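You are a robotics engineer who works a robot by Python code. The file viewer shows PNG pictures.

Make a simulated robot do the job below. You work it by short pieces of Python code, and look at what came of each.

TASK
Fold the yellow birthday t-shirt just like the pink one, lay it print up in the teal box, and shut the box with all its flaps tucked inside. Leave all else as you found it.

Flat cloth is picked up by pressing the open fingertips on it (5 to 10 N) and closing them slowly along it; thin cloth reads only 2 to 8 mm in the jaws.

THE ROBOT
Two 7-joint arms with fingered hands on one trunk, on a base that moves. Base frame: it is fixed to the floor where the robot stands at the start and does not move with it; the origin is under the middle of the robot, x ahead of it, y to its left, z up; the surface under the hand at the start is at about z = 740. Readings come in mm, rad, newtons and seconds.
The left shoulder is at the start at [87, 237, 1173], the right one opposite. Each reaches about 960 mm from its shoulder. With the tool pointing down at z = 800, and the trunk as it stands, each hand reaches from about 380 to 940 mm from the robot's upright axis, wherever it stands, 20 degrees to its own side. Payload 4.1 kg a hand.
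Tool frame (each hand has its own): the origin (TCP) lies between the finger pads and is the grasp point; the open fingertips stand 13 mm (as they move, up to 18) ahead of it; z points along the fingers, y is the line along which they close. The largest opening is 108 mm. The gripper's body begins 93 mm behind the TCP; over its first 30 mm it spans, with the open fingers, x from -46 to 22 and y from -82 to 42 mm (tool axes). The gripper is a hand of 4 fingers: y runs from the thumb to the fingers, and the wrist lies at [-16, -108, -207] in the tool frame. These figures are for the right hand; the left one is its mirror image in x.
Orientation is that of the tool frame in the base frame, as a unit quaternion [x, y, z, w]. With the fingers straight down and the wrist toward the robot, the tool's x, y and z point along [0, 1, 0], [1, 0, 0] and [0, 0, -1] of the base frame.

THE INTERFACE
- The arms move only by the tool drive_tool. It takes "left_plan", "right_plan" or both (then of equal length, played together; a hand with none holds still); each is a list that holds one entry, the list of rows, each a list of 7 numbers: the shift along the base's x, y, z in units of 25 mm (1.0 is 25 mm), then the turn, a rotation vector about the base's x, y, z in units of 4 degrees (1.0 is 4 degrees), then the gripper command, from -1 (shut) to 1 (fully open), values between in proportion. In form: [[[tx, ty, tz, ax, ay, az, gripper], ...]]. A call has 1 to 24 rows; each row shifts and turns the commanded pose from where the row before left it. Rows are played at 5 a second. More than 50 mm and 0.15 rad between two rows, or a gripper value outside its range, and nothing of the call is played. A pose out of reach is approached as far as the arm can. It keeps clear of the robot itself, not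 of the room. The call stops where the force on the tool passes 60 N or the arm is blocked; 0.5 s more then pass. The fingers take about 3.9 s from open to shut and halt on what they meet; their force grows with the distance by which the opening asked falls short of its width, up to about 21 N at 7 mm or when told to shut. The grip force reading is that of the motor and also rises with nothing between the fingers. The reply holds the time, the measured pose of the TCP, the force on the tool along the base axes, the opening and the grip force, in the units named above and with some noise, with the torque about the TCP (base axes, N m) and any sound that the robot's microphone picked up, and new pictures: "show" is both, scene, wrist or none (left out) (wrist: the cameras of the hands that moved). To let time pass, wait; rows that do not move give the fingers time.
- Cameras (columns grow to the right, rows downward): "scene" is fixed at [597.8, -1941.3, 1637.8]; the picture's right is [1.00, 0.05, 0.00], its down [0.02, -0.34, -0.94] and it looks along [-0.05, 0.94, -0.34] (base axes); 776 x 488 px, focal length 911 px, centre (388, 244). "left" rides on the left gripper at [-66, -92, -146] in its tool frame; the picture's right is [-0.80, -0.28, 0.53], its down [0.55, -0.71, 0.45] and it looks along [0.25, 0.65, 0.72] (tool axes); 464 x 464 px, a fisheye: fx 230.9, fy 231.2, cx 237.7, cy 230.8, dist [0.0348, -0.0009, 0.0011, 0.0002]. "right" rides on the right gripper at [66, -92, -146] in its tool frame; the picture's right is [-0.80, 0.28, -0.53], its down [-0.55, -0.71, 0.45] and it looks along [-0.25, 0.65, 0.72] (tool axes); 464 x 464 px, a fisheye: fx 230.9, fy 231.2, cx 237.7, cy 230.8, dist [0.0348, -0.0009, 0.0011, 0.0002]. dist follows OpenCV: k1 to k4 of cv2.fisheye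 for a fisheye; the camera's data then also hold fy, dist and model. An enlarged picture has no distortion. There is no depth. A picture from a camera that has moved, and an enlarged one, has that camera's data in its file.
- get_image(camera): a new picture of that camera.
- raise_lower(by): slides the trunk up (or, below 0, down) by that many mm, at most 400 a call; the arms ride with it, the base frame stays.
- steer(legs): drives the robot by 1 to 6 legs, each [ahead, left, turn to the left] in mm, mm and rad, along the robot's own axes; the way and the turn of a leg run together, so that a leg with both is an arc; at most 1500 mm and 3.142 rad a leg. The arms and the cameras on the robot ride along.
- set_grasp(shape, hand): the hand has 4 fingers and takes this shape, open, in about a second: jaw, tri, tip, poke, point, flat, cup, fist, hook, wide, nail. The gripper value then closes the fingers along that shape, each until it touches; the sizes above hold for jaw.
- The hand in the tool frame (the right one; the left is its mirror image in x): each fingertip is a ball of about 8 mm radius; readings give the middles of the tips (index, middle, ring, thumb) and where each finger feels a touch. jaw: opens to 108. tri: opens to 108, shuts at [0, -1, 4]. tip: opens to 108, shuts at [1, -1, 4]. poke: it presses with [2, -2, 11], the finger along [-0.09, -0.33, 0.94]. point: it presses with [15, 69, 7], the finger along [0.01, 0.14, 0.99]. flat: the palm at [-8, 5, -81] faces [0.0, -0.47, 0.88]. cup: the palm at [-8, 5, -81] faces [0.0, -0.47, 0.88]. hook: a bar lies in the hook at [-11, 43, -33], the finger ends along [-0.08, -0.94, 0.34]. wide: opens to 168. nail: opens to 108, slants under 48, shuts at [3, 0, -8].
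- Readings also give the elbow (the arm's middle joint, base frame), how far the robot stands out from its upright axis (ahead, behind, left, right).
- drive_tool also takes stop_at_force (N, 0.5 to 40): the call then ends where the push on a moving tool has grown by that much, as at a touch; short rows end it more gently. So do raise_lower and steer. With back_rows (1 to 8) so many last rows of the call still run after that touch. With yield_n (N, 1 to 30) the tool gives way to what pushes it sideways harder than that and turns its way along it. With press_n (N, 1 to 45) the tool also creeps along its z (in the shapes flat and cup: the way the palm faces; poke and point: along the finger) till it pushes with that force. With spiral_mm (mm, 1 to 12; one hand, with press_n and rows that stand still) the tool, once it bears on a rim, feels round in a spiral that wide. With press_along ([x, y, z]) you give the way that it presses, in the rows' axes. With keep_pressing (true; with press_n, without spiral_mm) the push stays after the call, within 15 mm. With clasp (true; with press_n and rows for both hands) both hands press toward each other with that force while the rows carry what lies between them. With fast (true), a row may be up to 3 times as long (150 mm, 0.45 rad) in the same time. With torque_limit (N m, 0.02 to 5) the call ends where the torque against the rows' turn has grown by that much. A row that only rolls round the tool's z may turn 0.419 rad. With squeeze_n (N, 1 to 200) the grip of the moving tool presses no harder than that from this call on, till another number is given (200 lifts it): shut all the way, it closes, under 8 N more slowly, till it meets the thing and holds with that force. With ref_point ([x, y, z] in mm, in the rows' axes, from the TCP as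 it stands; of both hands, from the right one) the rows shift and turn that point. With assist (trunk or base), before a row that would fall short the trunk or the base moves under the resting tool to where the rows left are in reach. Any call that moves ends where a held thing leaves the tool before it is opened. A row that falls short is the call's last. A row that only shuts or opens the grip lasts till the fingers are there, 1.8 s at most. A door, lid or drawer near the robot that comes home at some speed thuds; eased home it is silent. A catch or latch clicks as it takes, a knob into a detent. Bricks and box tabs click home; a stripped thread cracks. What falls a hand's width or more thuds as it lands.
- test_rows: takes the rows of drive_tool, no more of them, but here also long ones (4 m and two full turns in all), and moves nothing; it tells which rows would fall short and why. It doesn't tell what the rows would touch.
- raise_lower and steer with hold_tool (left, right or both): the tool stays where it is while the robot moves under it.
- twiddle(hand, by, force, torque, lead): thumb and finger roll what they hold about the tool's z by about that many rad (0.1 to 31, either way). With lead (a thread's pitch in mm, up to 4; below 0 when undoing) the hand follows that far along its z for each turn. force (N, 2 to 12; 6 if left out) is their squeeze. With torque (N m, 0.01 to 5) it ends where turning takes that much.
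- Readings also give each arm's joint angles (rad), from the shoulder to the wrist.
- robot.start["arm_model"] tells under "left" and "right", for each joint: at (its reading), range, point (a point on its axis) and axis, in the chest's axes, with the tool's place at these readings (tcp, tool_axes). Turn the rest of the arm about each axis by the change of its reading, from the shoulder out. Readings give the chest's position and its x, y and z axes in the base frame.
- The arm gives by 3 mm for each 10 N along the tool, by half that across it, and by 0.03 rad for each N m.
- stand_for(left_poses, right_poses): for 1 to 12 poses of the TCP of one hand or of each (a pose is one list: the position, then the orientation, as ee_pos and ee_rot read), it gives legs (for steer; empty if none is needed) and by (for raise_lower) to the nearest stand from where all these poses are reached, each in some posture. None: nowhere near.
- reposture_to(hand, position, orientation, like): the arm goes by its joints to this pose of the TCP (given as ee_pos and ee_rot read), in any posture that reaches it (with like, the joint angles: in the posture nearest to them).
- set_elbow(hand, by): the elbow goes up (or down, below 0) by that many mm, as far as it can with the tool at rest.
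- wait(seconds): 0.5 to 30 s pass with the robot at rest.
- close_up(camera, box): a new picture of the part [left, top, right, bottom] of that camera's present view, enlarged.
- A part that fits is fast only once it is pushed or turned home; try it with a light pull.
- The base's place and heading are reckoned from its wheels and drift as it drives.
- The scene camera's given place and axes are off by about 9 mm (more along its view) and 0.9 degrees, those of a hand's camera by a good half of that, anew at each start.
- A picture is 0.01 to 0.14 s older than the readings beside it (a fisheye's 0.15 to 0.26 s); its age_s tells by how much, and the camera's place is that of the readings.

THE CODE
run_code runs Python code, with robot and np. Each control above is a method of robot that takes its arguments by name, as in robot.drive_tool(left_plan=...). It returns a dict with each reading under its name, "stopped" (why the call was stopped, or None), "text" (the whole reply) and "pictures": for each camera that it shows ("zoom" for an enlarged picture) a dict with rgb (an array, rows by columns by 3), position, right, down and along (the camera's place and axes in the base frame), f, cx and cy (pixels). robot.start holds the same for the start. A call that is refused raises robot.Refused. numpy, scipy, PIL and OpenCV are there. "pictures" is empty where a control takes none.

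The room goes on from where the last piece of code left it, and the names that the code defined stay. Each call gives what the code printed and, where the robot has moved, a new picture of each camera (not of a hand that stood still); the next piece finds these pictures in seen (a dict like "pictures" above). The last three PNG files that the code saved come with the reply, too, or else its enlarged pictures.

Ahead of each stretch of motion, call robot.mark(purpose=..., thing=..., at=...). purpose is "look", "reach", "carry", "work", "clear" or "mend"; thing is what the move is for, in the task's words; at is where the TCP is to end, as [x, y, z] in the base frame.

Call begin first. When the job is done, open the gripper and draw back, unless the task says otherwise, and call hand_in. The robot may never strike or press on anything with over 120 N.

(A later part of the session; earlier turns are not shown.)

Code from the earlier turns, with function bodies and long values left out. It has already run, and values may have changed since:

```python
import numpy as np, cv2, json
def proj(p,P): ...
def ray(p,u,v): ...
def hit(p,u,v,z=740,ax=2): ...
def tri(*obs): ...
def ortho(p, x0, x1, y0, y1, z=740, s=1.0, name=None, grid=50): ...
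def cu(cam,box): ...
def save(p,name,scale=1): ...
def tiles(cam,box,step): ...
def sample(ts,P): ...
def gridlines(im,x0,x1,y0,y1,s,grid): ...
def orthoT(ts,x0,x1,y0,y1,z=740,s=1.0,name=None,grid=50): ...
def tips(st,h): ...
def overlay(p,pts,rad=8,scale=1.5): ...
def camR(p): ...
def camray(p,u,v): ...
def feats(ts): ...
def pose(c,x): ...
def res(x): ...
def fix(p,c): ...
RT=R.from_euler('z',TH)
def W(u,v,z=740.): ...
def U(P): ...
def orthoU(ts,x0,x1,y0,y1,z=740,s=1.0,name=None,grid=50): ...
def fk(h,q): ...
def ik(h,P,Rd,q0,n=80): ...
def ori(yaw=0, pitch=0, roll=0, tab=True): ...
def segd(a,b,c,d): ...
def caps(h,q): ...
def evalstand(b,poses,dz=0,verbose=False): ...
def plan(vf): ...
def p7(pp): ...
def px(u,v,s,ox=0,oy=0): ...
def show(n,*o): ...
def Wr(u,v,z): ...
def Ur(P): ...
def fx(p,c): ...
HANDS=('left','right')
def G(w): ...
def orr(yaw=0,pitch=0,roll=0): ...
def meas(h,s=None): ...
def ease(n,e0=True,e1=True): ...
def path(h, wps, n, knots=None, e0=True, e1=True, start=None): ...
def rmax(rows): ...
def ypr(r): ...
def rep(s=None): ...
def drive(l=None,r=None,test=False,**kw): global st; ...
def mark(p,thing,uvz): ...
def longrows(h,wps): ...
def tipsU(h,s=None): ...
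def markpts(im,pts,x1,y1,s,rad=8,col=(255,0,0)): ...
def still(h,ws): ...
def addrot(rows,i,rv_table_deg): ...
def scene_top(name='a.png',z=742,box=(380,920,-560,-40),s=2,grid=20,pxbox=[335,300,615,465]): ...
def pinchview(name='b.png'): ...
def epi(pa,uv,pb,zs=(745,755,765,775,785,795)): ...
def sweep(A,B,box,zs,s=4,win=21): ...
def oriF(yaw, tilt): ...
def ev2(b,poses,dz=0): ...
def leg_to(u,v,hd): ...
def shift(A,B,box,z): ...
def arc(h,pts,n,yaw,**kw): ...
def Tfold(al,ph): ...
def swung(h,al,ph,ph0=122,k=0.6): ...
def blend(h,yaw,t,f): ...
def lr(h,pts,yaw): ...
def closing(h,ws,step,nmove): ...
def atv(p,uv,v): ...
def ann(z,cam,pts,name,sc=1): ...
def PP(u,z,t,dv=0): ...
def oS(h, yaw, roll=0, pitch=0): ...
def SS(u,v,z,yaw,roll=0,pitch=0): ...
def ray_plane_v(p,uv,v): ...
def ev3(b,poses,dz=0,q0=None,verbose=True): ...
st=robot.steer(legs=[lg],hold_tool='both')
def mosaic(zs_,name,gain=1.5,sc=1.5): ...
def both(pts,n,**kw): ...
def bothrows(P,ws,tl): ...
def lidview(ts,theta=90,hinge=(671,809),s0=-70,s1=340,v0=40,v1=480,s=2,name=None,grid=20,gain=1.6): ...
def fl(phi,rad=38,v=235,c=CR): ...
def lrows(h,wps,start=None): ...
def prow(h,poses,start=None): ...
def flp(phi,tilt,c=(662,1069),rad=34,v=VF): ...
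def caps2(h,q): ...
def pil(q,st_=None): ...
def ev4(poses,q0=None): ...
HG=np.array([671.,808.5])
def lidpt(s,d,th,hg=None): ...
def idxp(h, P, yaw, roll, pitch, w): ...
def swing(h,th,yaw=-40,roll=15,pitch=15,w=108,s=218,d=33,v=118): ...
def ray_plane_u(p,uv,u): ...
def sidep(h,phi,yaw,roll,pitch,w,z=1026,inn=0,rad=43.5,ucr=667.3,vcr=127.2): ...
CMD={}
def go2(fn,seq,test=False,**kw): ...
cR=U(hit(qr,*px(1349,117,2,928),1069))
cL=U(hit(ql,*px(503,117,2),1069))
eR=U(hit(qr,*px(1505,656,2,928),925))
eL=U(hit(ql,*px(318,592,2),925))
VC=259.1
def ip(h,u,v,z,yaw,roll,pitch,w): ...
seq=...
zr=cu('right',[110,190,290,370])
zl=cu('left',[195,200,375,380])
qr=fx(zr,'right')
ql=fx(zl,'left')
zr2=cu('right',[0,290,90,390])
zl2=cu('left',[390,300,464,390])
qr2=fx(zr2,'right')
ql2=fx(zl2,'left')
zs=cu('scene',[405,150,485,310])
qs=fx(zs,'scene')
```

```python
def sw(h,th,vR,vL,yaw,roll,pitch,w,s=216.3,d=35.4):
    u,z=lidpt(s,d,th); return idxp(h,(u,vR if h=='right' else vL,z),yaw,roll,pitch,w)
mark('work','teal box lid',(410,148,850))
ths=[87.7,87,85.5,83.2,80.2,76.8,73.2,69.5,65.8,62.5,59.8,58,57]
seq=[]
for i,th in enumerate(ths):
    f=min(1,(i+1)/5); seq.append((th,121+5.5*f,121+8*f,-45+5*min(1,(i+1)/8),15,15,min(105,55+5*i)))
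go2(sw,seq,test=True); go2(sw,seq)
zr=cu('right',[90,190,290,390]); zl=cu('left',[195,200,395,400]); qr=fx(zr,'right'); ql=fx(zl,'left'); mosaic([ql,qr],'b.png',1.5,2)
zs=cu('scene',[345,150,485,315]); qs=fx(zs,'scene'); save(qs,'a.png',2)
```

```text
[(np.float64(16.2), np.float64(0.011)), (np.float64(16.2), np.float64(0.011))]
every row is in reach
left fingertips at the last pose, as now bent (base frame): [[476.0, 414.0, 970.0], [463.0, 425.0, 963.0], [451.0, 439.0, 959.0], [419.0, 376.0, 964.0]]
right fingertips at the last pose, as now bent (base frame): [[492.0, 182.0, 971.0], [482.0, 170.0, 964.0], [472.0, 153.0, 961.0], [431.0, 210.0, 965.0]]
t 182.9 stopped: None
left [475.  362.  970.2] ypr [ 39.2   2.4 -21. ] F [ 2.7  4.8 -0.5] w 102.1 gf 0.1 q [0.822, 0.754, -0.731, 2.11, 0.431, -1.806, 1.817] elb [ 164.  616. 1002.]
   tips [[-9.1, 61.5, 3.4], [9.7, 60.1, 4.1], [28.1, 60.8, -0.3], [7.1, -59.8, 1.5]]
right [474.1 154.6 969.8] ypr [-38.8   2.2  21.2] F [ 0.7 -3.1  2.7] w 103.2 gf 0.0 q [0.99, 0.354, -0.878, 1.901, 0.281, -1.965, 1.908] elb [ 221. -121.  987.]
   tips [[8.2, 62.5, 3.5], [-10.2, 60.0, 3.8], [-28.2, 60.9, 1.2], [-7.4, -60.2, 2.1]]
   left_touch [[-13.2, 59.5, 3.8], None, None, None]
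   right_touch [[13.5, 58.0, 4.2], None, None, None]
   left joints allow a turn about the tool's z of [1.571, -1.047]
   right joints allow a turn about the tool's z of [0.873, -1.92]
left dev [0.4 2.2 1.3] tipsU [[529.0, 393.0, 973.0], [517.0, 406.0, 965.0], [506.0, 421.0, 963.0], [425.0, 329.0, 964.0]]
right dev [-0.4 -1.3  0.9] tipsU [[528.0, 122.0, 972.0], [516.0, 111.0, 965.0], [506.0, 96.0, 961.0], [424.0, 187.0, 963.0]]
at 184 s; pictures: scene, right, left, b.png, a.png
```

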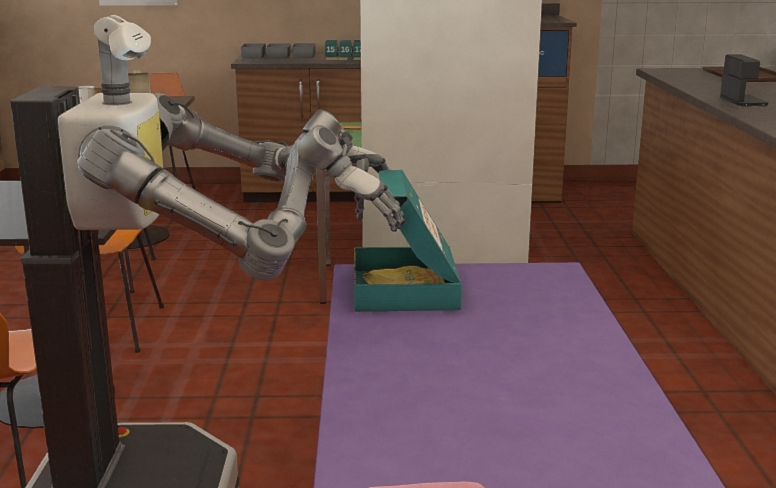

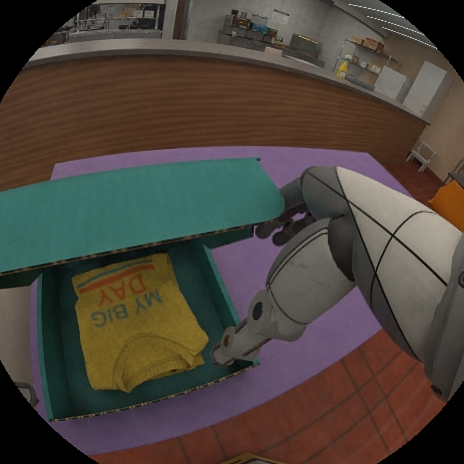

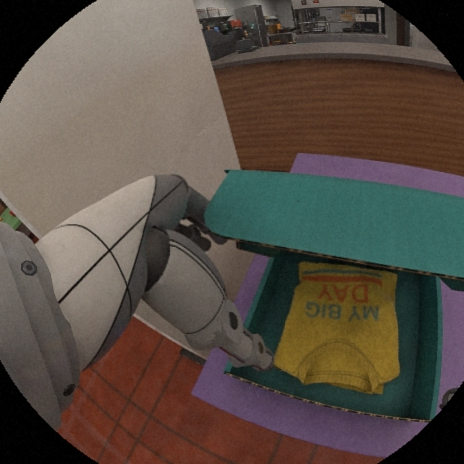

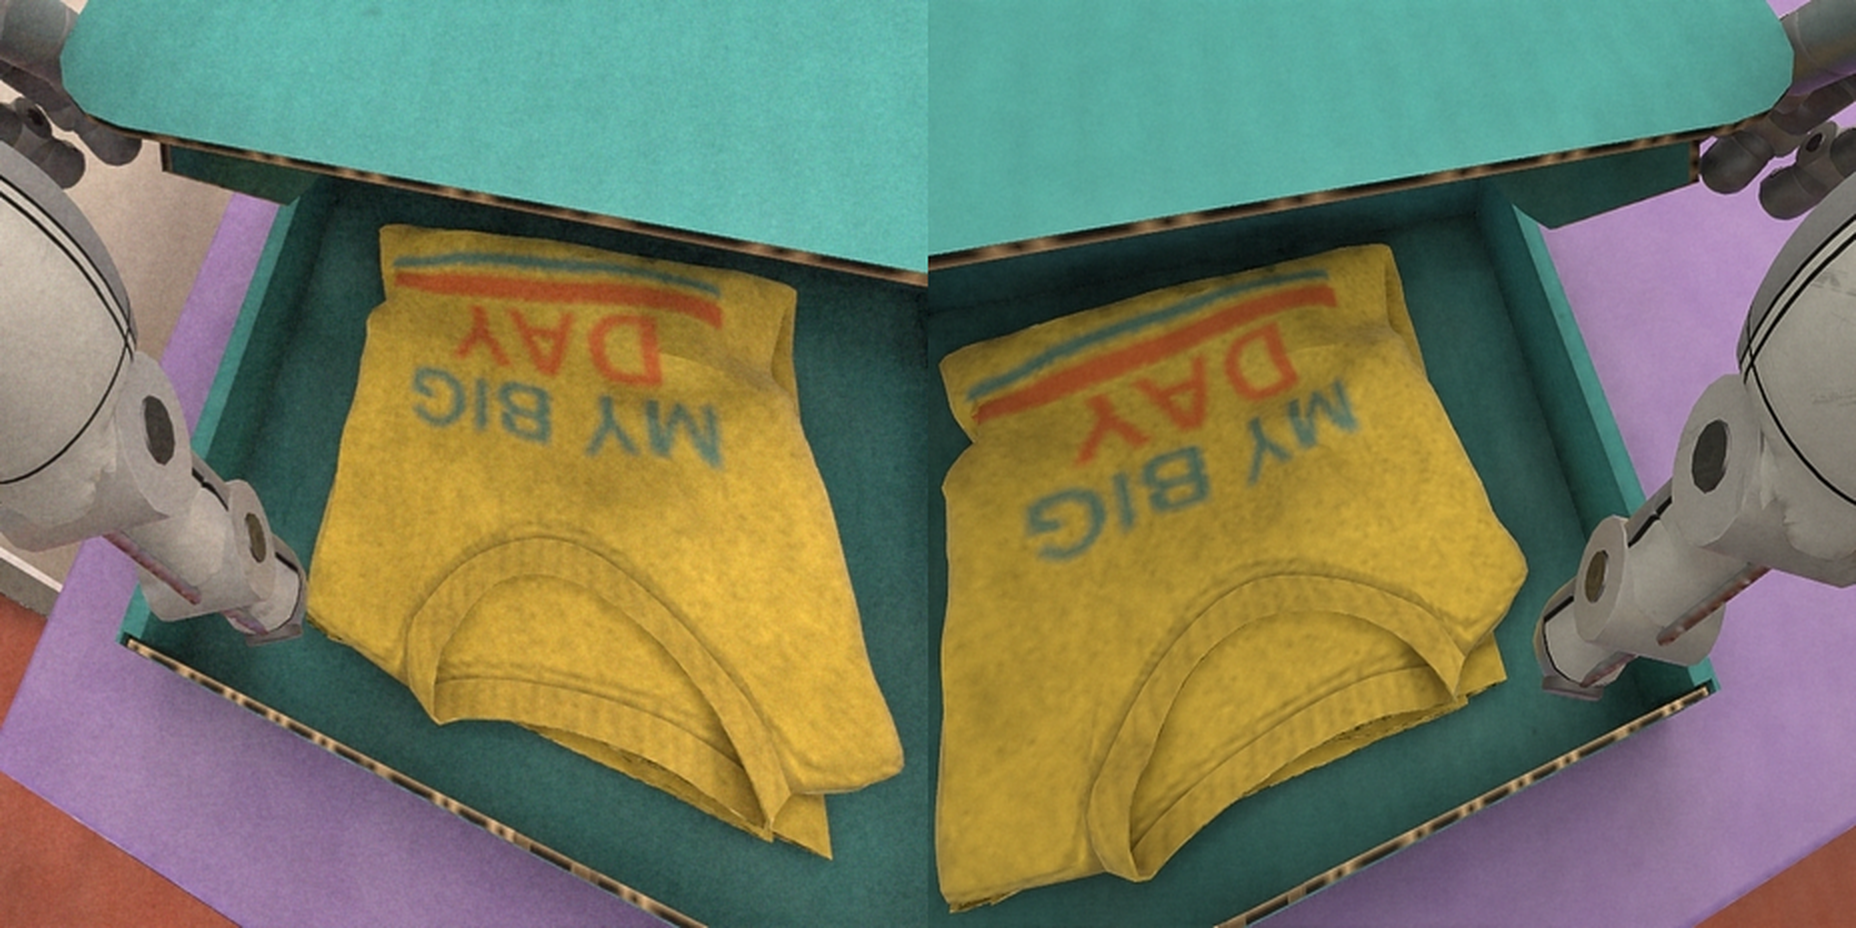

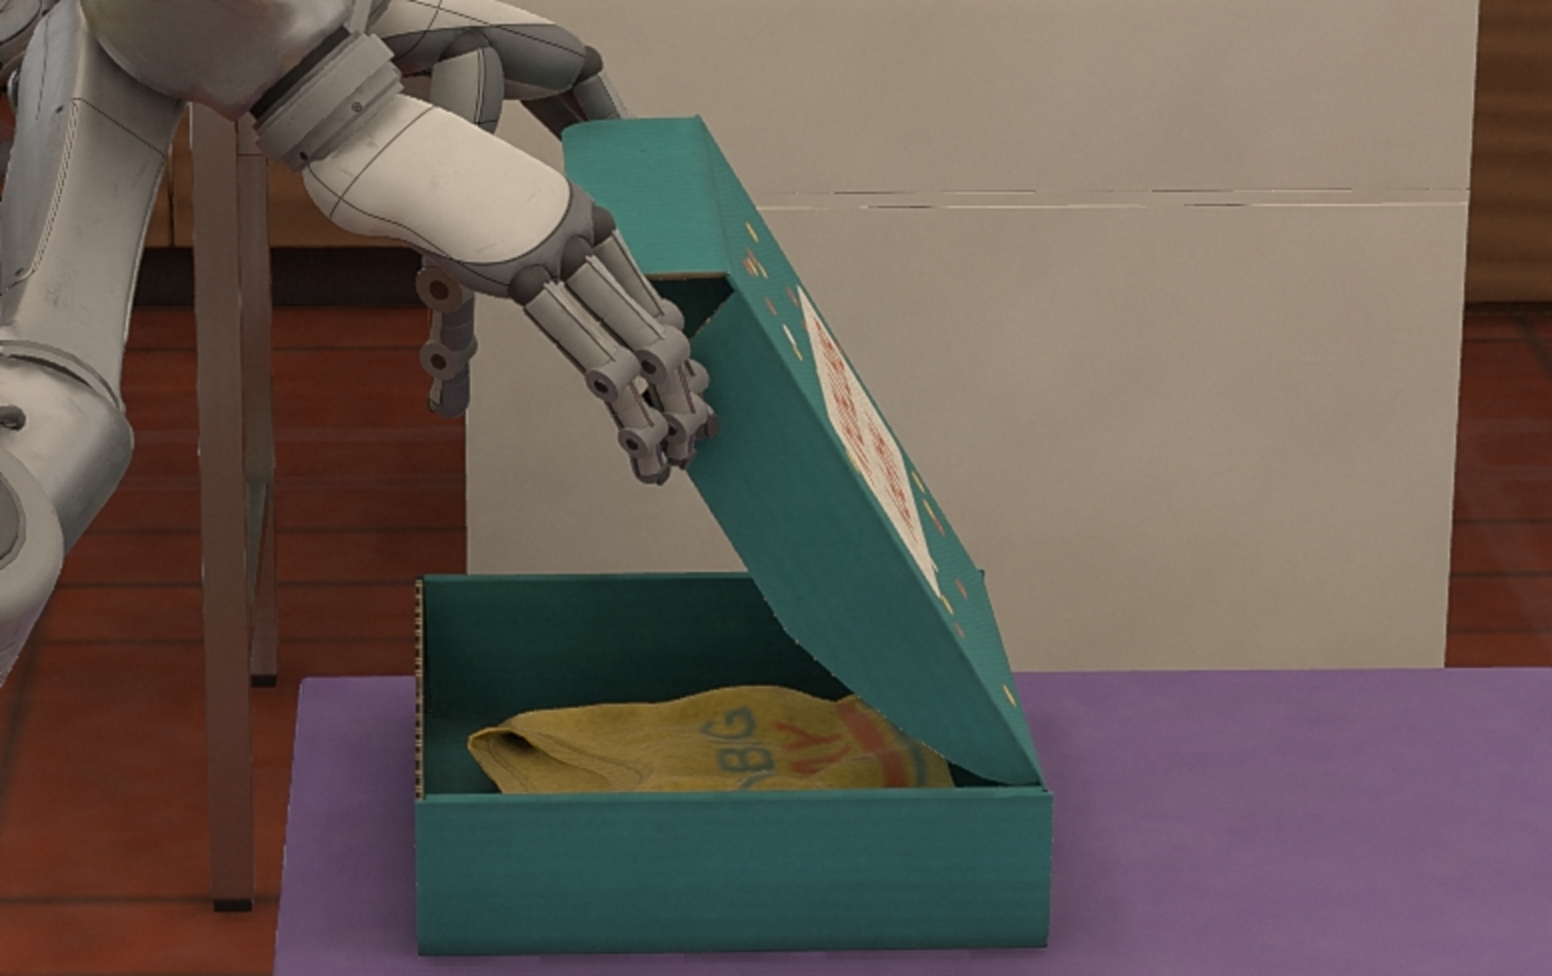

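```python
c=ray_plane_v(qs,px(728,275,2),126); hg=ray_plane_v(qs,px(1042,786,2),125); th=np.degrees(np.arctan2(c[2]-hg[2],hg[0]-c[0])); print('crease',c,'hinge',hg,th,np.linalg.norm(c-hg))
print('front bot',ray_plane_v(qs,px(419,955,2),113),'back bot',ray_plane_v(qs,px(1047,946,2),113))
lo=ray_plane_v(qs,px(783,629,2),128); print('low',lo,'ff',ray_plane_v(qs,px(650,276,2),130))
zt=lidpt(233,59,th)[1]
print('R top',U(hit(qr,*px(1697,181,2,928),zt)),'low',U(hit(qr,*px(1551,227,2,928),lo[2])))
print('L top',U(hit(ql,*px(165,170,2),zt)),'low',U(hit(ql,*px(291,203,2),lo[2])))
print('walls R',U(hit(qr,*px(1645,497,2,928),809)),U(hit(qr,*px(1627,510,2,928),809)),U(hit(qr,*px(1515,212,2,928),809)),'L',U(hit(ql,*px(192,440,2),809)),U(hit(ql,*px(207,452,2),809)),U(hit(ql,*px(299,206,2),809)))
print('front wall',U(hit(qr,*px(1703,692,2,928),809)),U(hit(qr,*px(1230,921,2,928),809)),U(hit(ql,*px(132,646,2),809)),U(hit(ql,*px(690,924,2),809)))
```

```text
crease [ 539.884  126.    1031.805] hinge [673.238 125.    807.807] 59.233134446870764 260.6911673631891
front bot [410.602 113.    738.861] back bot [675.833 113.    739.934]
low [563.746 128.    877.941] ff [ 508.272  130.    1030.494]
R top [503.748 129.024 978.525] low [563.663 131.906 877.941]
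L top [502.38  381.412 978.525] low [563.104 378.007 877.941]
walls R [476.791 112.165 809.   ] [474.57  120.816 809.   ] [620.417 121.103 809.   ] L [481.898 403.247 809.   ] [479.531 395.444 809.   ] [605.129 394.821 809.   ]
front wall [410.376 118.166 809.   ] [410.878 264.711 809.   ] [407.741 396.649 809.   ] [409.761 225.197 809.   ]
at 184 s; pictures: none, as the robot has not moved
```

```python
from scipy.optimize import least_squares
def thumb_t(w): return np.array([-0.9-(w-26)*0.082,-(8.6+.49*w),2.6])
def index_t(w,defl=2.5): return np.array([8.6,8.4+.49*w+defl,3.7])
def solveIT(D,roll):
    f=lambda x: RT.inv().apply(oS('right',x[0],roll,x[1]).apply(thumb_t(x[2])-index_t(x[2])))-np.array(D,float)
    return least_squares(f,[-40,0,60]).x
for roll in (15,20,25):
    print(roll,[np.round(solveIT(D,roll),1).tolist() for D in [(-104,45,25),(-68,32,25),(-55,32,16),(-43,32,9)]])
HG[:]=[674.3,808.2]
for h in HANDS:
    sg=1 if h=='right' else -1
    p=Ur(CMD[h][0]+CMD[h][1].apply([9*sg,8.4+.49*105,4])); du,dz=HG[0]-p[0],p[2]-HG[1]; t=np.radians(59.2)
    print(h,p,'s,d',du*np.cos(t)+dz*np.sin(t),du*np.sin(t)-dz*np.cos(t))
for roll in (18,24):
    W_={}
    for h in HANDS:
        vv=126.5 if h=='right' else 127
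        W_[h]=[swing(h,th,yw,rl,pt,105,216,44,vv)[:2] for th,yw,rl,pt in [(50,-37,16,12),(40,-34,17,8),(30,-31,roll,2),(22,-30,roll,-4)]]
        for D,th in [((-68,32,25),16.5),((-55,32,16),16.5),((-43,32,9),16.5),((-43,32,9),13)]:
            yw,pt,w=solveIT(D,roll); W_[h].append(swing(h,th,yw,roll,pt,w,216,44,vv)[:2])
    t=robot.test_rows(left_plan=[lrows('left',W_['left'],CMD['left'])],right_plan=[lrows('right',W_['right'],CMD['right'])]); print(t['text'])
```

```text
15 [[-31.4, -6.4, 97.5], [-33.9, -12.5, 59.9], [-40.4, -6.5, 46.1], [-48.8, 1.0, 34.6]]
20 [[-32.2, -4.1, 97.5], [-34.7, -10.0, 59.9], [-41.5, -3.3, 46.1], [-50.2, 5.1, 34.6]]
25 [[-33.2, -1.5, 97.5], [-35.8, -7.3, 59.9], [-42.9, 0.1, 46.1], [-52.1, 9.7, 34.6]]
left [527.506 389.2   970.624] s,d 214.68089834158894 42.92230555925394
right [527.506 126.5   970.624] s,d 214.68089834158894 42.92230555925394
every row is in reach
left fingertips at the last pose, as now bent (base frame): [[437.0, 448.0, 806.0], [427.0, 464.0, 803.0], [413.0, 476.0, 802.0], [357.0, 370.0, 829.0]]
right fingertips at the last pose, as now bent (base frame): [[464.0, 141.0, 809.0], [452.0, 126.0, 804.0], [440.0, 113.0, 802.0], [368.0, 208.0, 830.0]]
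every row is in reach
left fingertips at the last pose, as now bent (base frame): [[437.0, 448.0, 806.0], [427.0, 463.0, 799.0], [413.0, 475.0, 796.0], [357.0, 371.0, 829.0]]
right fingertips at the last pose, as now bent (base frame): [[464.0, 141.0, 808.0], [452.0, 128.0, 800.0], [440.0, 115.0, 796.0], [368.0, 208.0, 830.0]]
at 184 s; pictures: scene
```

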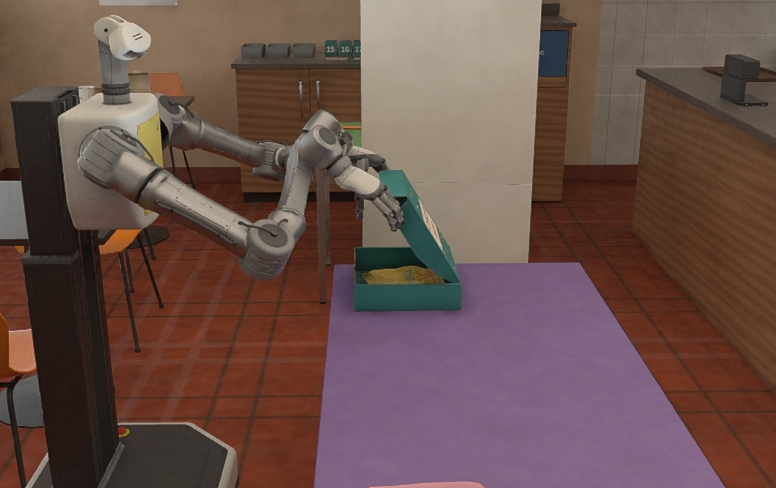

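```python
n=14; e=ease(n); seq=[]
for f in e:
    seq.append((59.2+(23.5-59.2)*f,126.5,129-1.5*f,-40+13*f,15+1.5*f,15-21*f,105,214.8,42.9))
go2(sw,seq,test=True); go2(sw,seq)
zs=cu('scene',[325,215,475,315]); qs=fx(zs,'scene'); save(qs,'a.png',2)
```

```text
[(np.float64(10.5), np.float64(0.03)), (np.float64(10.5), np.float64(0.03))]
every row is in reach
left fingertips at the last pose, as now bent (base frame): [[421.0, 424.0, 854.0], [417.0, 442.0, 851.0], [409.0, 459.0, 851.0], [319.0, 380.0, 880.0]]
right fingertips at the last pose, as now bent (base frame): [[445.0, 164.0, 856.0], [439.0, 146.0, 852.0], [433.0, 129.0, 851.0], [332.0, 192.0, 881.0]]
t 187.2 stopped: None
left [404.  374.1 869.9] ypr [ 26.7 -12.7 -11.8] F [-0.4  3.6  0.4] w 102.4 gf 0.2 q [0.663, 0.824, -0.714, 2.149, 0.682, -1.709, 1.623] elb [116. 648. 977.]
   tips [[-8.6, 52.5, 5.5], [9.7, 60.1, 4.1], [27.9, 61.0, 0.9], [7.1, -59.8, 1.5]]
right [403.2 143.5 870.8] ypr [-26.7 -13.   12.2] F [-0.4 -1.4  2. ] w 104.4 gf 0.0 q [0.885, 0.482, -0.944, 2.007, 0.599, -1.843, 1.854] elb [ 194. -177.  969.]
   tips [[8.7, 61.3, 3.8], [-10.2, 60.0, 3.8], [-28.2, 60.9, 1.2], [-7.4, -60.2, 2.1]]
   left_touch [[-15.9, 46.4, -17.3], None, None, None]
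   right_touch [[15.9, 52.8, -13.7], None, None, None]
   left joints allow a turn about the tool's z of [4.363, -1.396]
   right joints allow a turn about the tool's z of [1.047, -4.712]
left dev [-0.1  0.6  0.2] tipsU [[453.0, 388.0, 855.0], [451.0, 408.0, 851.0], [444.0, 424.0, 850.0], [348.0, 354.0, 880.0]]
right dev [-0.8 -0.2  1.1] tipsU [[460.0, 125.0, 855.0], [450.0, 110.0, 852.0], [443.0, 93.0, 850.0], [347.0, 164.0, 881.0]]
at 187 s; pictures: scene, right, left, a.png
```

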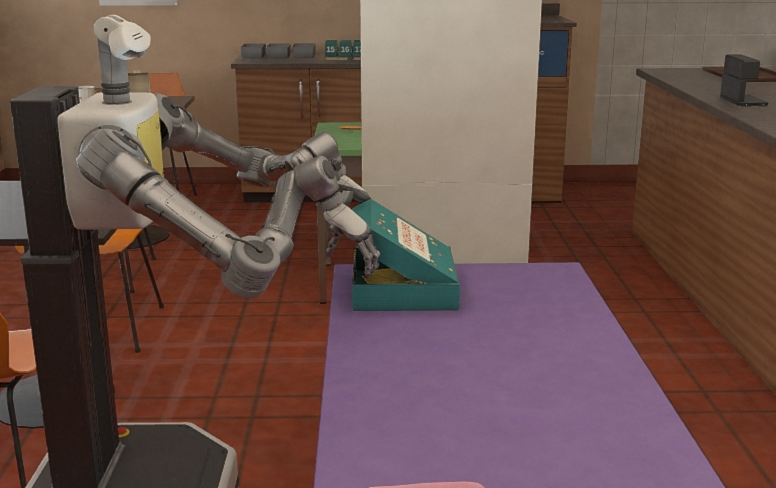

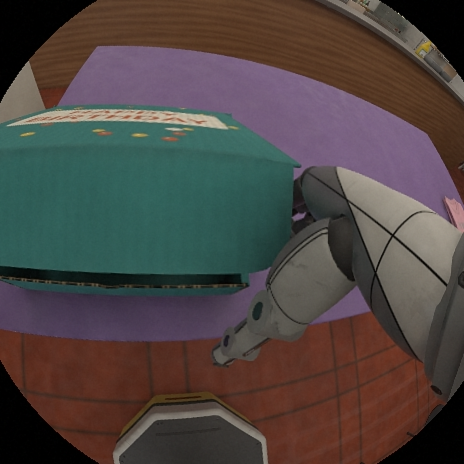

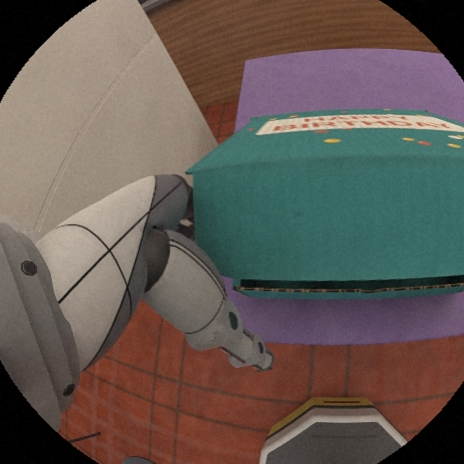

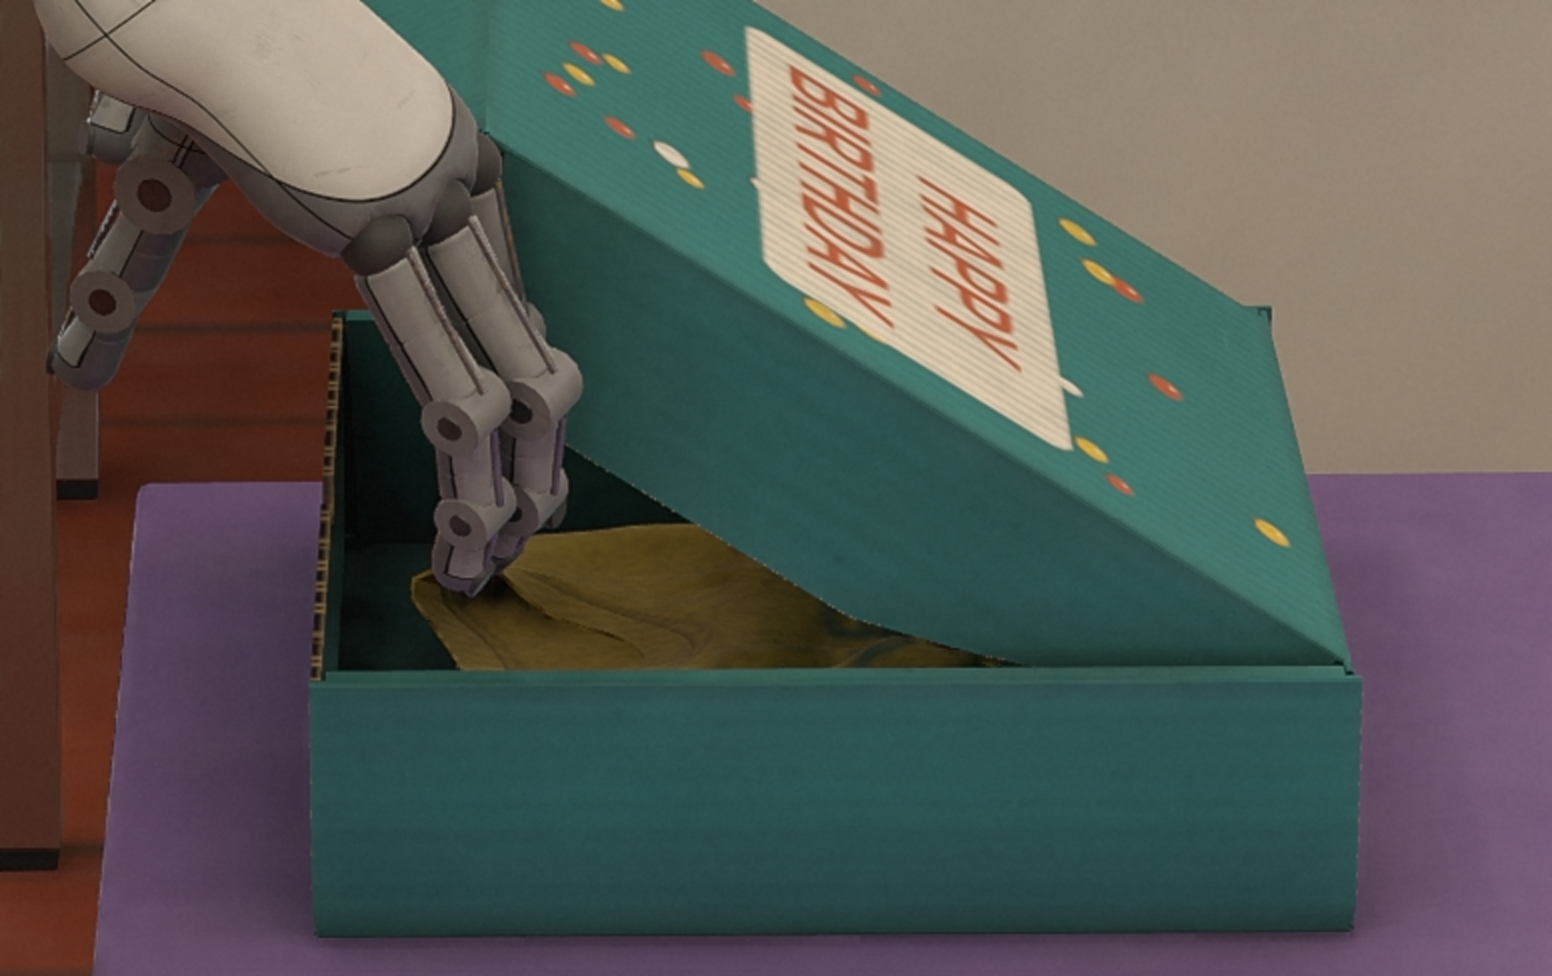

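```python
c=ray_plane_v(qs,px(486,133,2),126); hg=ray_plane_v(qs,px(1345,662,2),125); th=np.degrees(np.arctan2(c[2]-hg[2],hg[0]-c[0])); print('crease',c,'hinge',hg,th,np.linalg.norm(c-hg))
print('front bot',ray_plane_v(qs,px(316,936,2),113),'back bot',ray_plane_v(qs,px(1353,928,2),113),'low',ray_plane_v(qs,px(855,618,2),128),'edge',ray_plane_v(qs,px(570,448,2),128))
print(st['text'])
z1=cu('scene',[350,222,400,282]); save(z1,'a.png',2)
zr=cu('right',[190,120,370,300]); zl=cu('left',[110,130,290,310]); qr=fx(zr,'right'); ql=fx(zl,'left'); mosaic([ql,qr],'b.png',1.5,2)
```

```text
crease [451.321 126.    951.258] hinge [669.138 125.    807.898] 33.3516901721553 260.76236922203327
front bot [406.257 113.    740.304] back bot [671.661 113.    739.476] low [544.218 128.    820.063] edge [471.91  128.    866.805]
t: 187.2
left_ee_pos: [372.8, 405.5, 869.9]
left_ee_rot: [0.476, 0.866, -0.146, 0.035]
left_wrist_force: [-0.7, 3.6, 0.4]
left_wrist_torque: [-0.28, -0.01, 0.22]
left_width: 102.4
left_grip_force: 0.2
left_shape: jaw
left_fingertips: [[-8.6, 52.5, 5.5], [9.7, 60.1, 4.1], [27.9, 61.0, 0.9], [7.1, -59.8, 1.5]]
left_touch: [[-15.9, 46.4, -17.3], -, -, -]
left_joint angles: [0.663, 0.824, -0.714, 2.149, 0.682, -1.709, 1.623]
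left_elbow: [65.0, 657.0, 977.0]
right_ee_pos: [389.6, 175.5, 870.8]
right_ee_rot: [0.827, 0.54, 0.025, -0.152]
right_wrist_force: [-0.3, -1.4, 2.0]
right_wrist_torque: [-0.05, -0.06, -0.12]
right_width: 104.4
right_grip_force: 0.0
right_shape: jaw
right_fingertips: [[8.7, 61.3, 3.8], [-10.2, 60.0, 3.8], [-28.2, 60.9, 1.2], [-7.4, -60.2, 2.1]]
right_touch: [[15.9, 52.8, -13.7], -, -, -]
right_joint angles: [0.885, 0.482, -0.944, 2.007, 0.599, -1.843, 1.854]
right_elbow: [205.0, -160.0, 969.0]
left joints allow a turn about the tool's z of: [4.363, -1.396]
right joints allow a turn about the tool's z of: [1.047, -4.712]
trunk travel left (down, up): [-671.0, 269.0]
robot x, y, heading: [-212.4, 157.6, 0.074]
stands out: [680.0, 290.0, 560.0, 420.0]
chest position: [-207.5, 158.1, 1164.9]
chest axes: [[0.9974, 0.0725, -0.0039], [-0.0725, 0.9974, -0.0007], [0.0039, 0.001, 1.0]]
at 187 s; pictures: a.png, b.png
```

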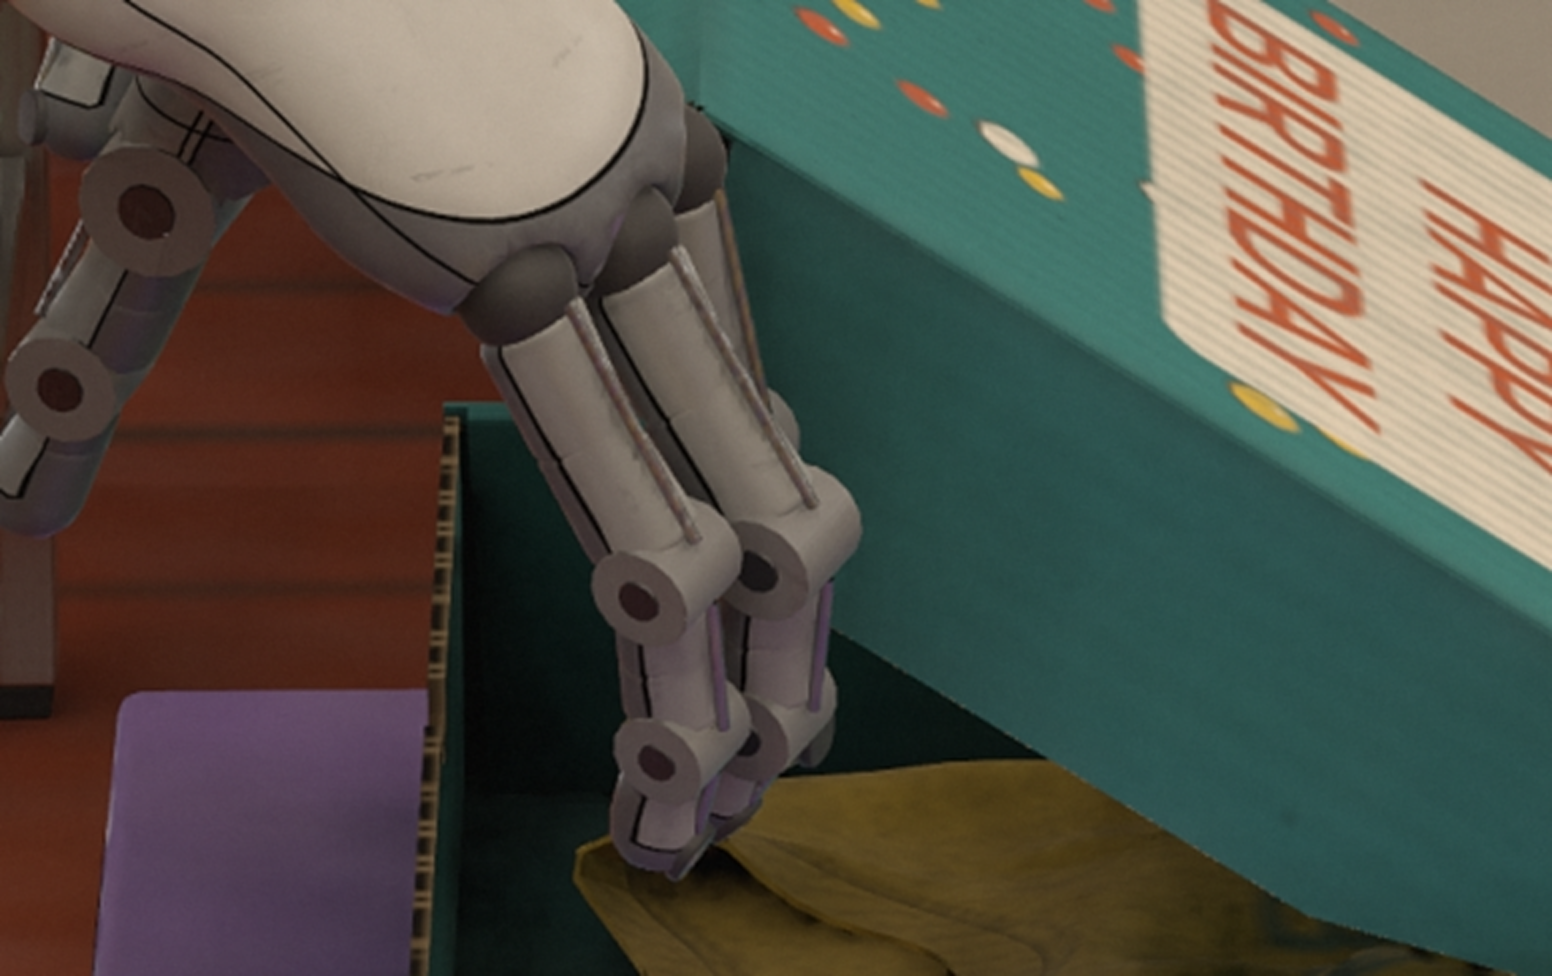

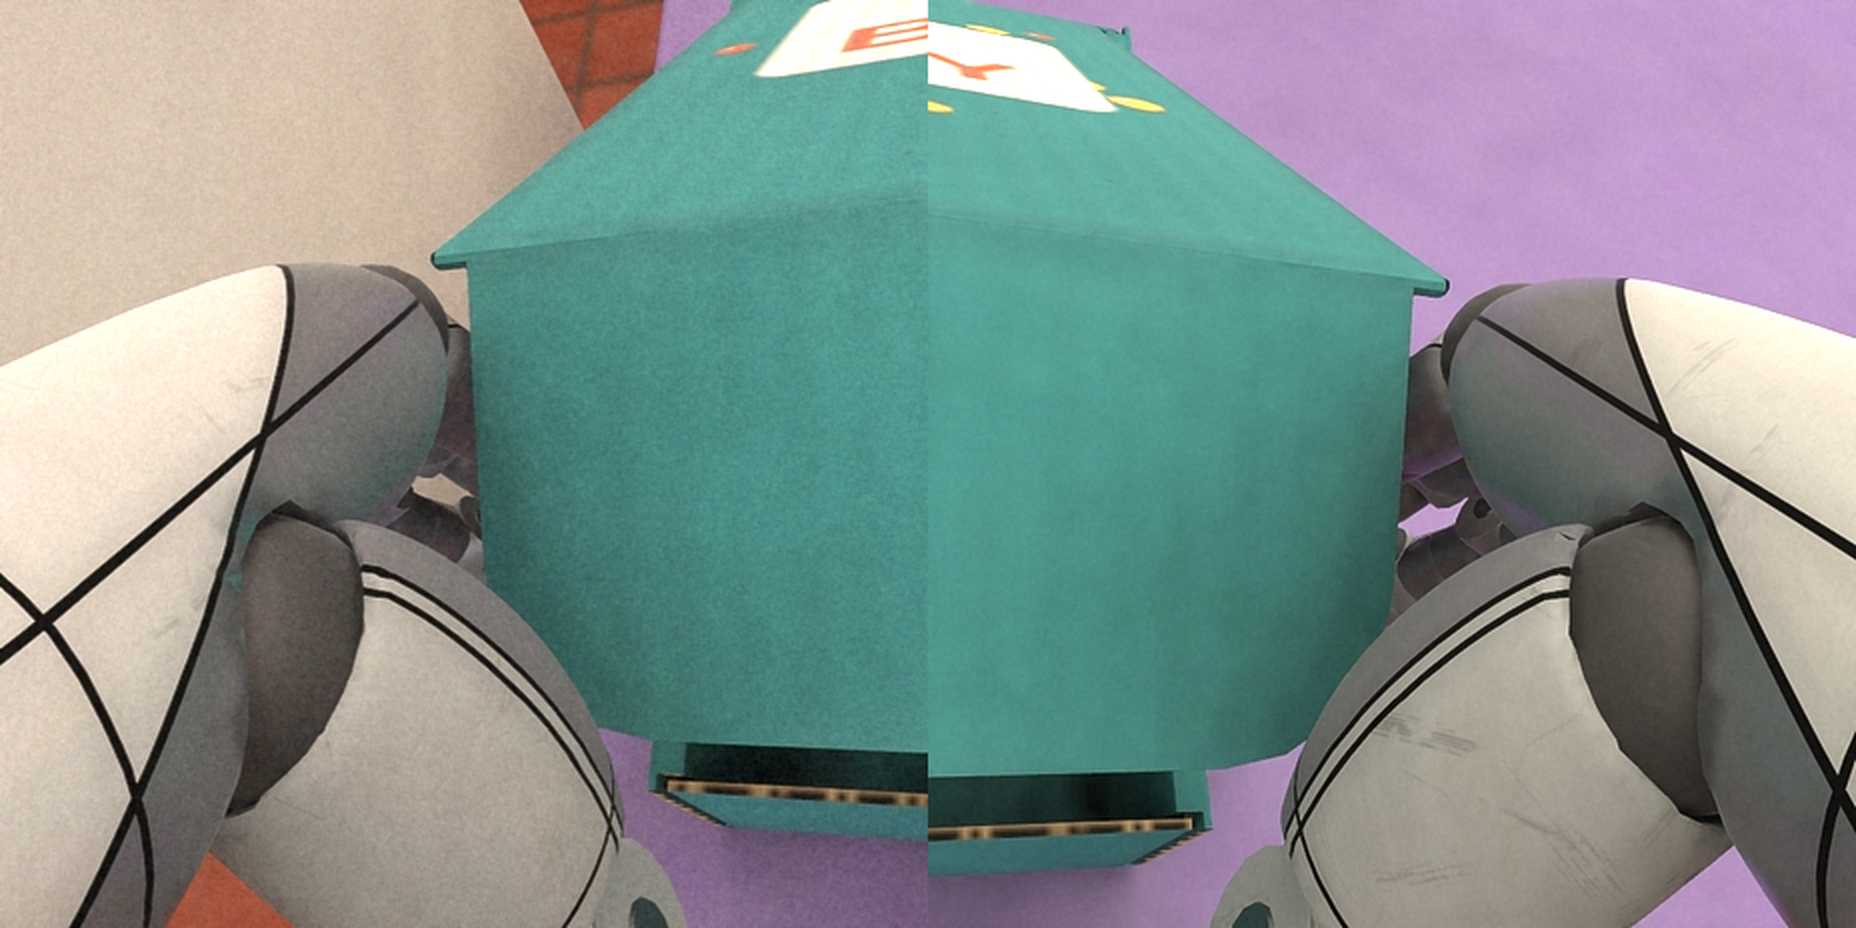

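```python
q1=fx(z1,'scene')
p0,r0=meas('right'); p0t=RT.apply(Ur(p0))
def tool_hit(p,uv,x):
    o=r0.inv().apply(p['position']-p0t); d=r0.inv().apply(ray(p,*uv)); P=o+d*(x-o[0])/d[0]; return np.round(P,1),np.round(U(p0t+r0.apply(P)),1)
for nm,uv,x in [('ring MCP',(520,295),-28),('mid MCP',(628,243),-9),('idx MCP',(676,160),11),('ring PIP',(638,601),-37),('mid PIP',(757,571),-19),('ring DIP',(655,762),-36),('mid DIP',(742,741),-18),('ring tip',(660,825),-28),('th MCP',(148,211),-20),('th IP',(60,389),-16),('th tip',(32,490),-7.4)]:
    print(nm,*tool_hit(q1,px(*uv,2),x))
show('R corner',(qr,*px(1448,286,2,928)),(q1,*px(698,107,2)))
print('R corner',U(hit(qr,*px(1448,286,2,928),951.3)),'L corner',U(hit(ql,*px(433,260,2),951.3)))
print('ff edge R',U(hit(qr,*px(1412,295,2,928),949.5)),'L',U(hit(ql,*px(467,266,2),949.5)))
print('ff lower',U(hit(qr,*px(1000,774,2,928),922.5)),U(hit(ql,*px(900,750,2),922.5)))
print('front corners',U(hit(qr,*px(1211,828,2,928),809)),U(hit(ql,*px(650,792,2),809)))
for h in HANDS:
    p,r_=meas(h); print(h,'touch',Ur(p+r_.apply(st[h+'_touch'][0])),'cam',Ur(p+r_.apply([66*(1 if h=='right' else -1),-92,-146])))
```

```text
ring MCP [-28.   30.5 -82.3] [424.6  82.7 936.6]
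mid MCP [ -9.   38.1 -83.9] [440.6  95.1 940.3]
idx MCP [ 11.   35.  -86.3] [447.8 112.7 947.4]
ring PIP [-37.   59.3 -44.2] [441.6  73.3 892. ]
mid PIP [-19.   69.8 -43.4] [459.2  84.3 892.5]
ring DIP [-36.   64.7 -16. ] [443.9  79.9 864.1]
mid DIP [-18.   70.3 -11.2] [456.9  94.2 862. ]
ring tip [-28.   63.1   1.6] [444.5  92.5 849.4]
th MCP [-20.  -36.  -64.8] [368.8 123.6 936.5]
th IP [-16.  -50.3 -23.3] [354.1 145.1 901. ]
th tip [ -7.4 -58.    4.3] [348.7 163.8 878.2]
R corner [451.1 125.2 951.5] [0.1 0.1]
R corner [451.214 125.048 951.3  ] L corner [452.6   393.135 951.3  ]
ff edge R [450.616 129.35  949.5  ] L [452.501 389.165 949.5  ]
ff lower [396.168 179.63  922.5  ] [397.841 336.443 922.5  ]
front corners [404.966 113.246 809.   ] [406.734 404.886 809.   ]
left touch [453.778 385.717 879.399] cam [ 370.126  318.202 1042.716]
right touch [458.247 129.995 875.262] cam [ 369.699  198.061 1044.101]
at 187 s; pictures: none, as the robot has not moved
```

```python
PIV={}
def setpiv(pt):
    for h in HANDS:
        sg=1 if h=='right' else -1; t=np.array([pt[0]*sg,pt[1],pt[2]],float)
        PIV[h]=(t,Ur(CMD[h][0]+CMD[h][1].apply(t)))
def pv(h,yaw,roll,pitch,w,du=0,din=0,dz=0):
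    sg=1 if h=='right' else -1; o=oS(h,yaw,roll,pitch); t,P=PIV[h]
    return (tuple(P+[du,sg*din,dz]-RT.inv().apply(o.apply(t))),o,w)
setpiv((15.9,51,-15)); print(PIV)
seq=[(-25.5,16.5,-7.5,105),(-22,16.5,-11,105),(-18,16.5,-15,105),(-15,16,-19,105),(-14,14.5,-21,105),(-14,12,-22,105),(-14,10,-22,105),(-14,9,-22,105)]
for s in seq:
    P,o,_=pv('right',*s); print(s,[np.round(np.array(P)+RT.inv().apply(o.apply(x)),1).tolist() for x in ([11,35,-86],[11,67,-43],[66,-92,-146],[-7.4,-60,2])])
go2(pv,seq,test=True)
```

```text
{'left': (array([-15.9,  51. , -15. ]), array([457.688, 386.349, 875.995])), 'right': (array([ 15.9,  51. , -15. ]), array([457.688, 130.851, 875.995]))}
(-25.5, 16.5, -7.5, 105) [[450.3, 113.0, 946.3], [473.0, 112.1, 897.8], [371.5, 196.0, 1044.6], [347.3, 161.3, 881.8]]
(-22, 16.5, -11, 105) [[454.4, 112.1, 946.4], [475.0, 112.8, 896.9], [375.3, 189.5, 1048.9], [346.1, 154.8, 886.9]]
(-18, 16.5, -15, 105) [[459.2, 111.0, 946.2], [477.2, 113.7, 895.7], [380.5, 181.7, 1053.7], [345.4, 147.3, 892.8]]
(-15, 16, -19, 105) [[464.0, 110.7, 945.8], [479.1, 114.6, 894.5], [388.0, 176.8, 1058.1], [345.8, 141.5, 899.0]]
(-14, 14.5, -21, 105) [[466.6, 112.2, 946.0], [480.0, 115.5, 894.1], [392.4, 178.6, 1059.2], [346.4, 139.2, 902.2]]
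(-14, 12, -22, 105) [[468.1, 115.2, 946.5], [480.6, 116.6, 894.4], [394.8, 185.0, 1058.3], [346.7, 138.5, 903.9]]
(-14, 10, -22, 105) [[468.3, 117.7, 946.9], [480.8, 117.5, 894.8], [394.0, 190.0, 1056.4], [346.6, 138.0, 903.6]]
(-14, 9, -22, 105) [[468.4, 118.9, 947.1], [480.8, 118.0, 895.0], [393.6, 192.5, 1055.5], [346.6, 137.7, 903.5]]
[(np.float64(4.6), np.float64(0.084)), (np.float64(4.6), np.float64(0.084))]
every row is in reach
left fingertips at the last pose, as now bent (base frame): [[416.0, 426.0, 856.0], [417.0, 446.0, 854.0], [413.0, 463.0, 855.0], [315.0, 407.0, 904.0]]
right fingertips at the last pose, as now bent (base frame): [[444.0, 161.0, 856.0], [439.0, 143.0, 855.0], [438.0, 124.0, 857.0], [333.0, 166.0, 905.0]]
at 187 s; pictures: scene
```

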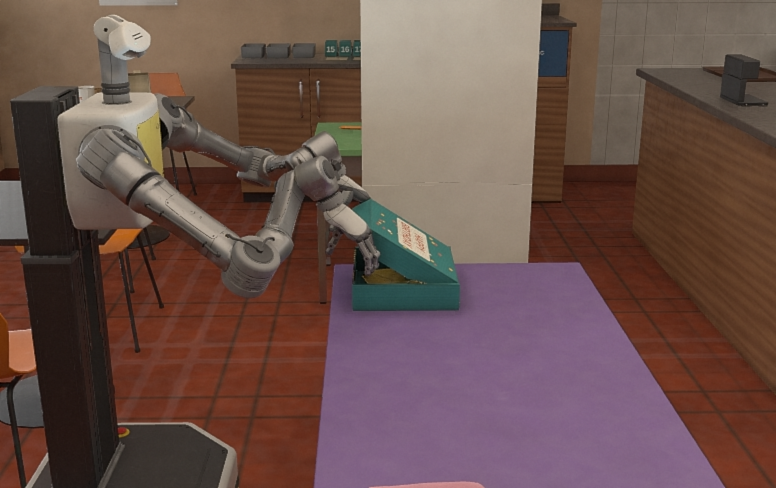

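```python
mark('mend','teal box lid',(405,135,880))
go2(pv,seq)
for h in HANDS: print(h,st[h+'_wrist_torque'])
zs=cu('scene',[325,205,475,315]); qs=fx(zs,'scene'); save(qs,'a.png',2)
zr=cu('right',[190,120,370,300]); zl=cu('left',[110,130,290,310]); qr=fx(zr,'right'); ql=fx(zl,'left'); mosaic([ql,qr],'b.png',1.5,2)
```

```text
t 189.4 stopped: None
left [402.7 389.6 882.7] ypr [ 15.8 -23.7  -3.6] F [ 1.2  7.7 -0.3] w 102.7 gf 0.0 q [0.792, 0.853, -0.698, 2.011, 1.005, -1.766, 1.34] elb [ 145.  647. 1015.]
   tips [[-7.6, 55.2, 6.2], [9.7, 60.1, 4.1], [27.9, 61.0, 0.9], [7.1, -59.8, 1.5]]
right [401.7 128.  882.8] ypr [-15.7 -23.7   3.7] F [-1.4 -7.4  2.9] w 103.2 gf 0.1 q [1.052, 0.581, -0.983, 1.908, 1.0, -1.766, 1.642] elb [ 224. -194. 1035.]
   tips [[8.5, 60.4, 4.5], [-10.2, 60.0, 3.8], [-28.2, 60.9, 1.2], [-7.4, -60.2, 2.1]]
   left_touch [[-18.8, 39.8, -48.9], None, None, None]
   right_touch [[18.4, 39.2, -58.9], None, None, None]
   left joints allow a turn about the tool's z of [2.967, -2.443]
   right joints allow a turn about the tool's z of [2.094, -2.967]
left dev [0.1 2.6 0.9] tipsU [[451.0, 395.0, 855.0], [451.0, 413.0, 854.0], [448.0, 431.0, 856.0], [347.0, 381.0, 905.0]]
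right dev [-0.8 -2.2  1. ] tipsU [[456.0, 122.0, 855.0], [450.0, 104.0, 855.0], [447.0, 86.0, 856.0], [346.0, 136.0, 905.0]]
left [-0.6, -0.04, 0.36]
right [0.53, -0.06, -0.38]
at 189 s; pictures: scene, right, left, a.png, b.png
```

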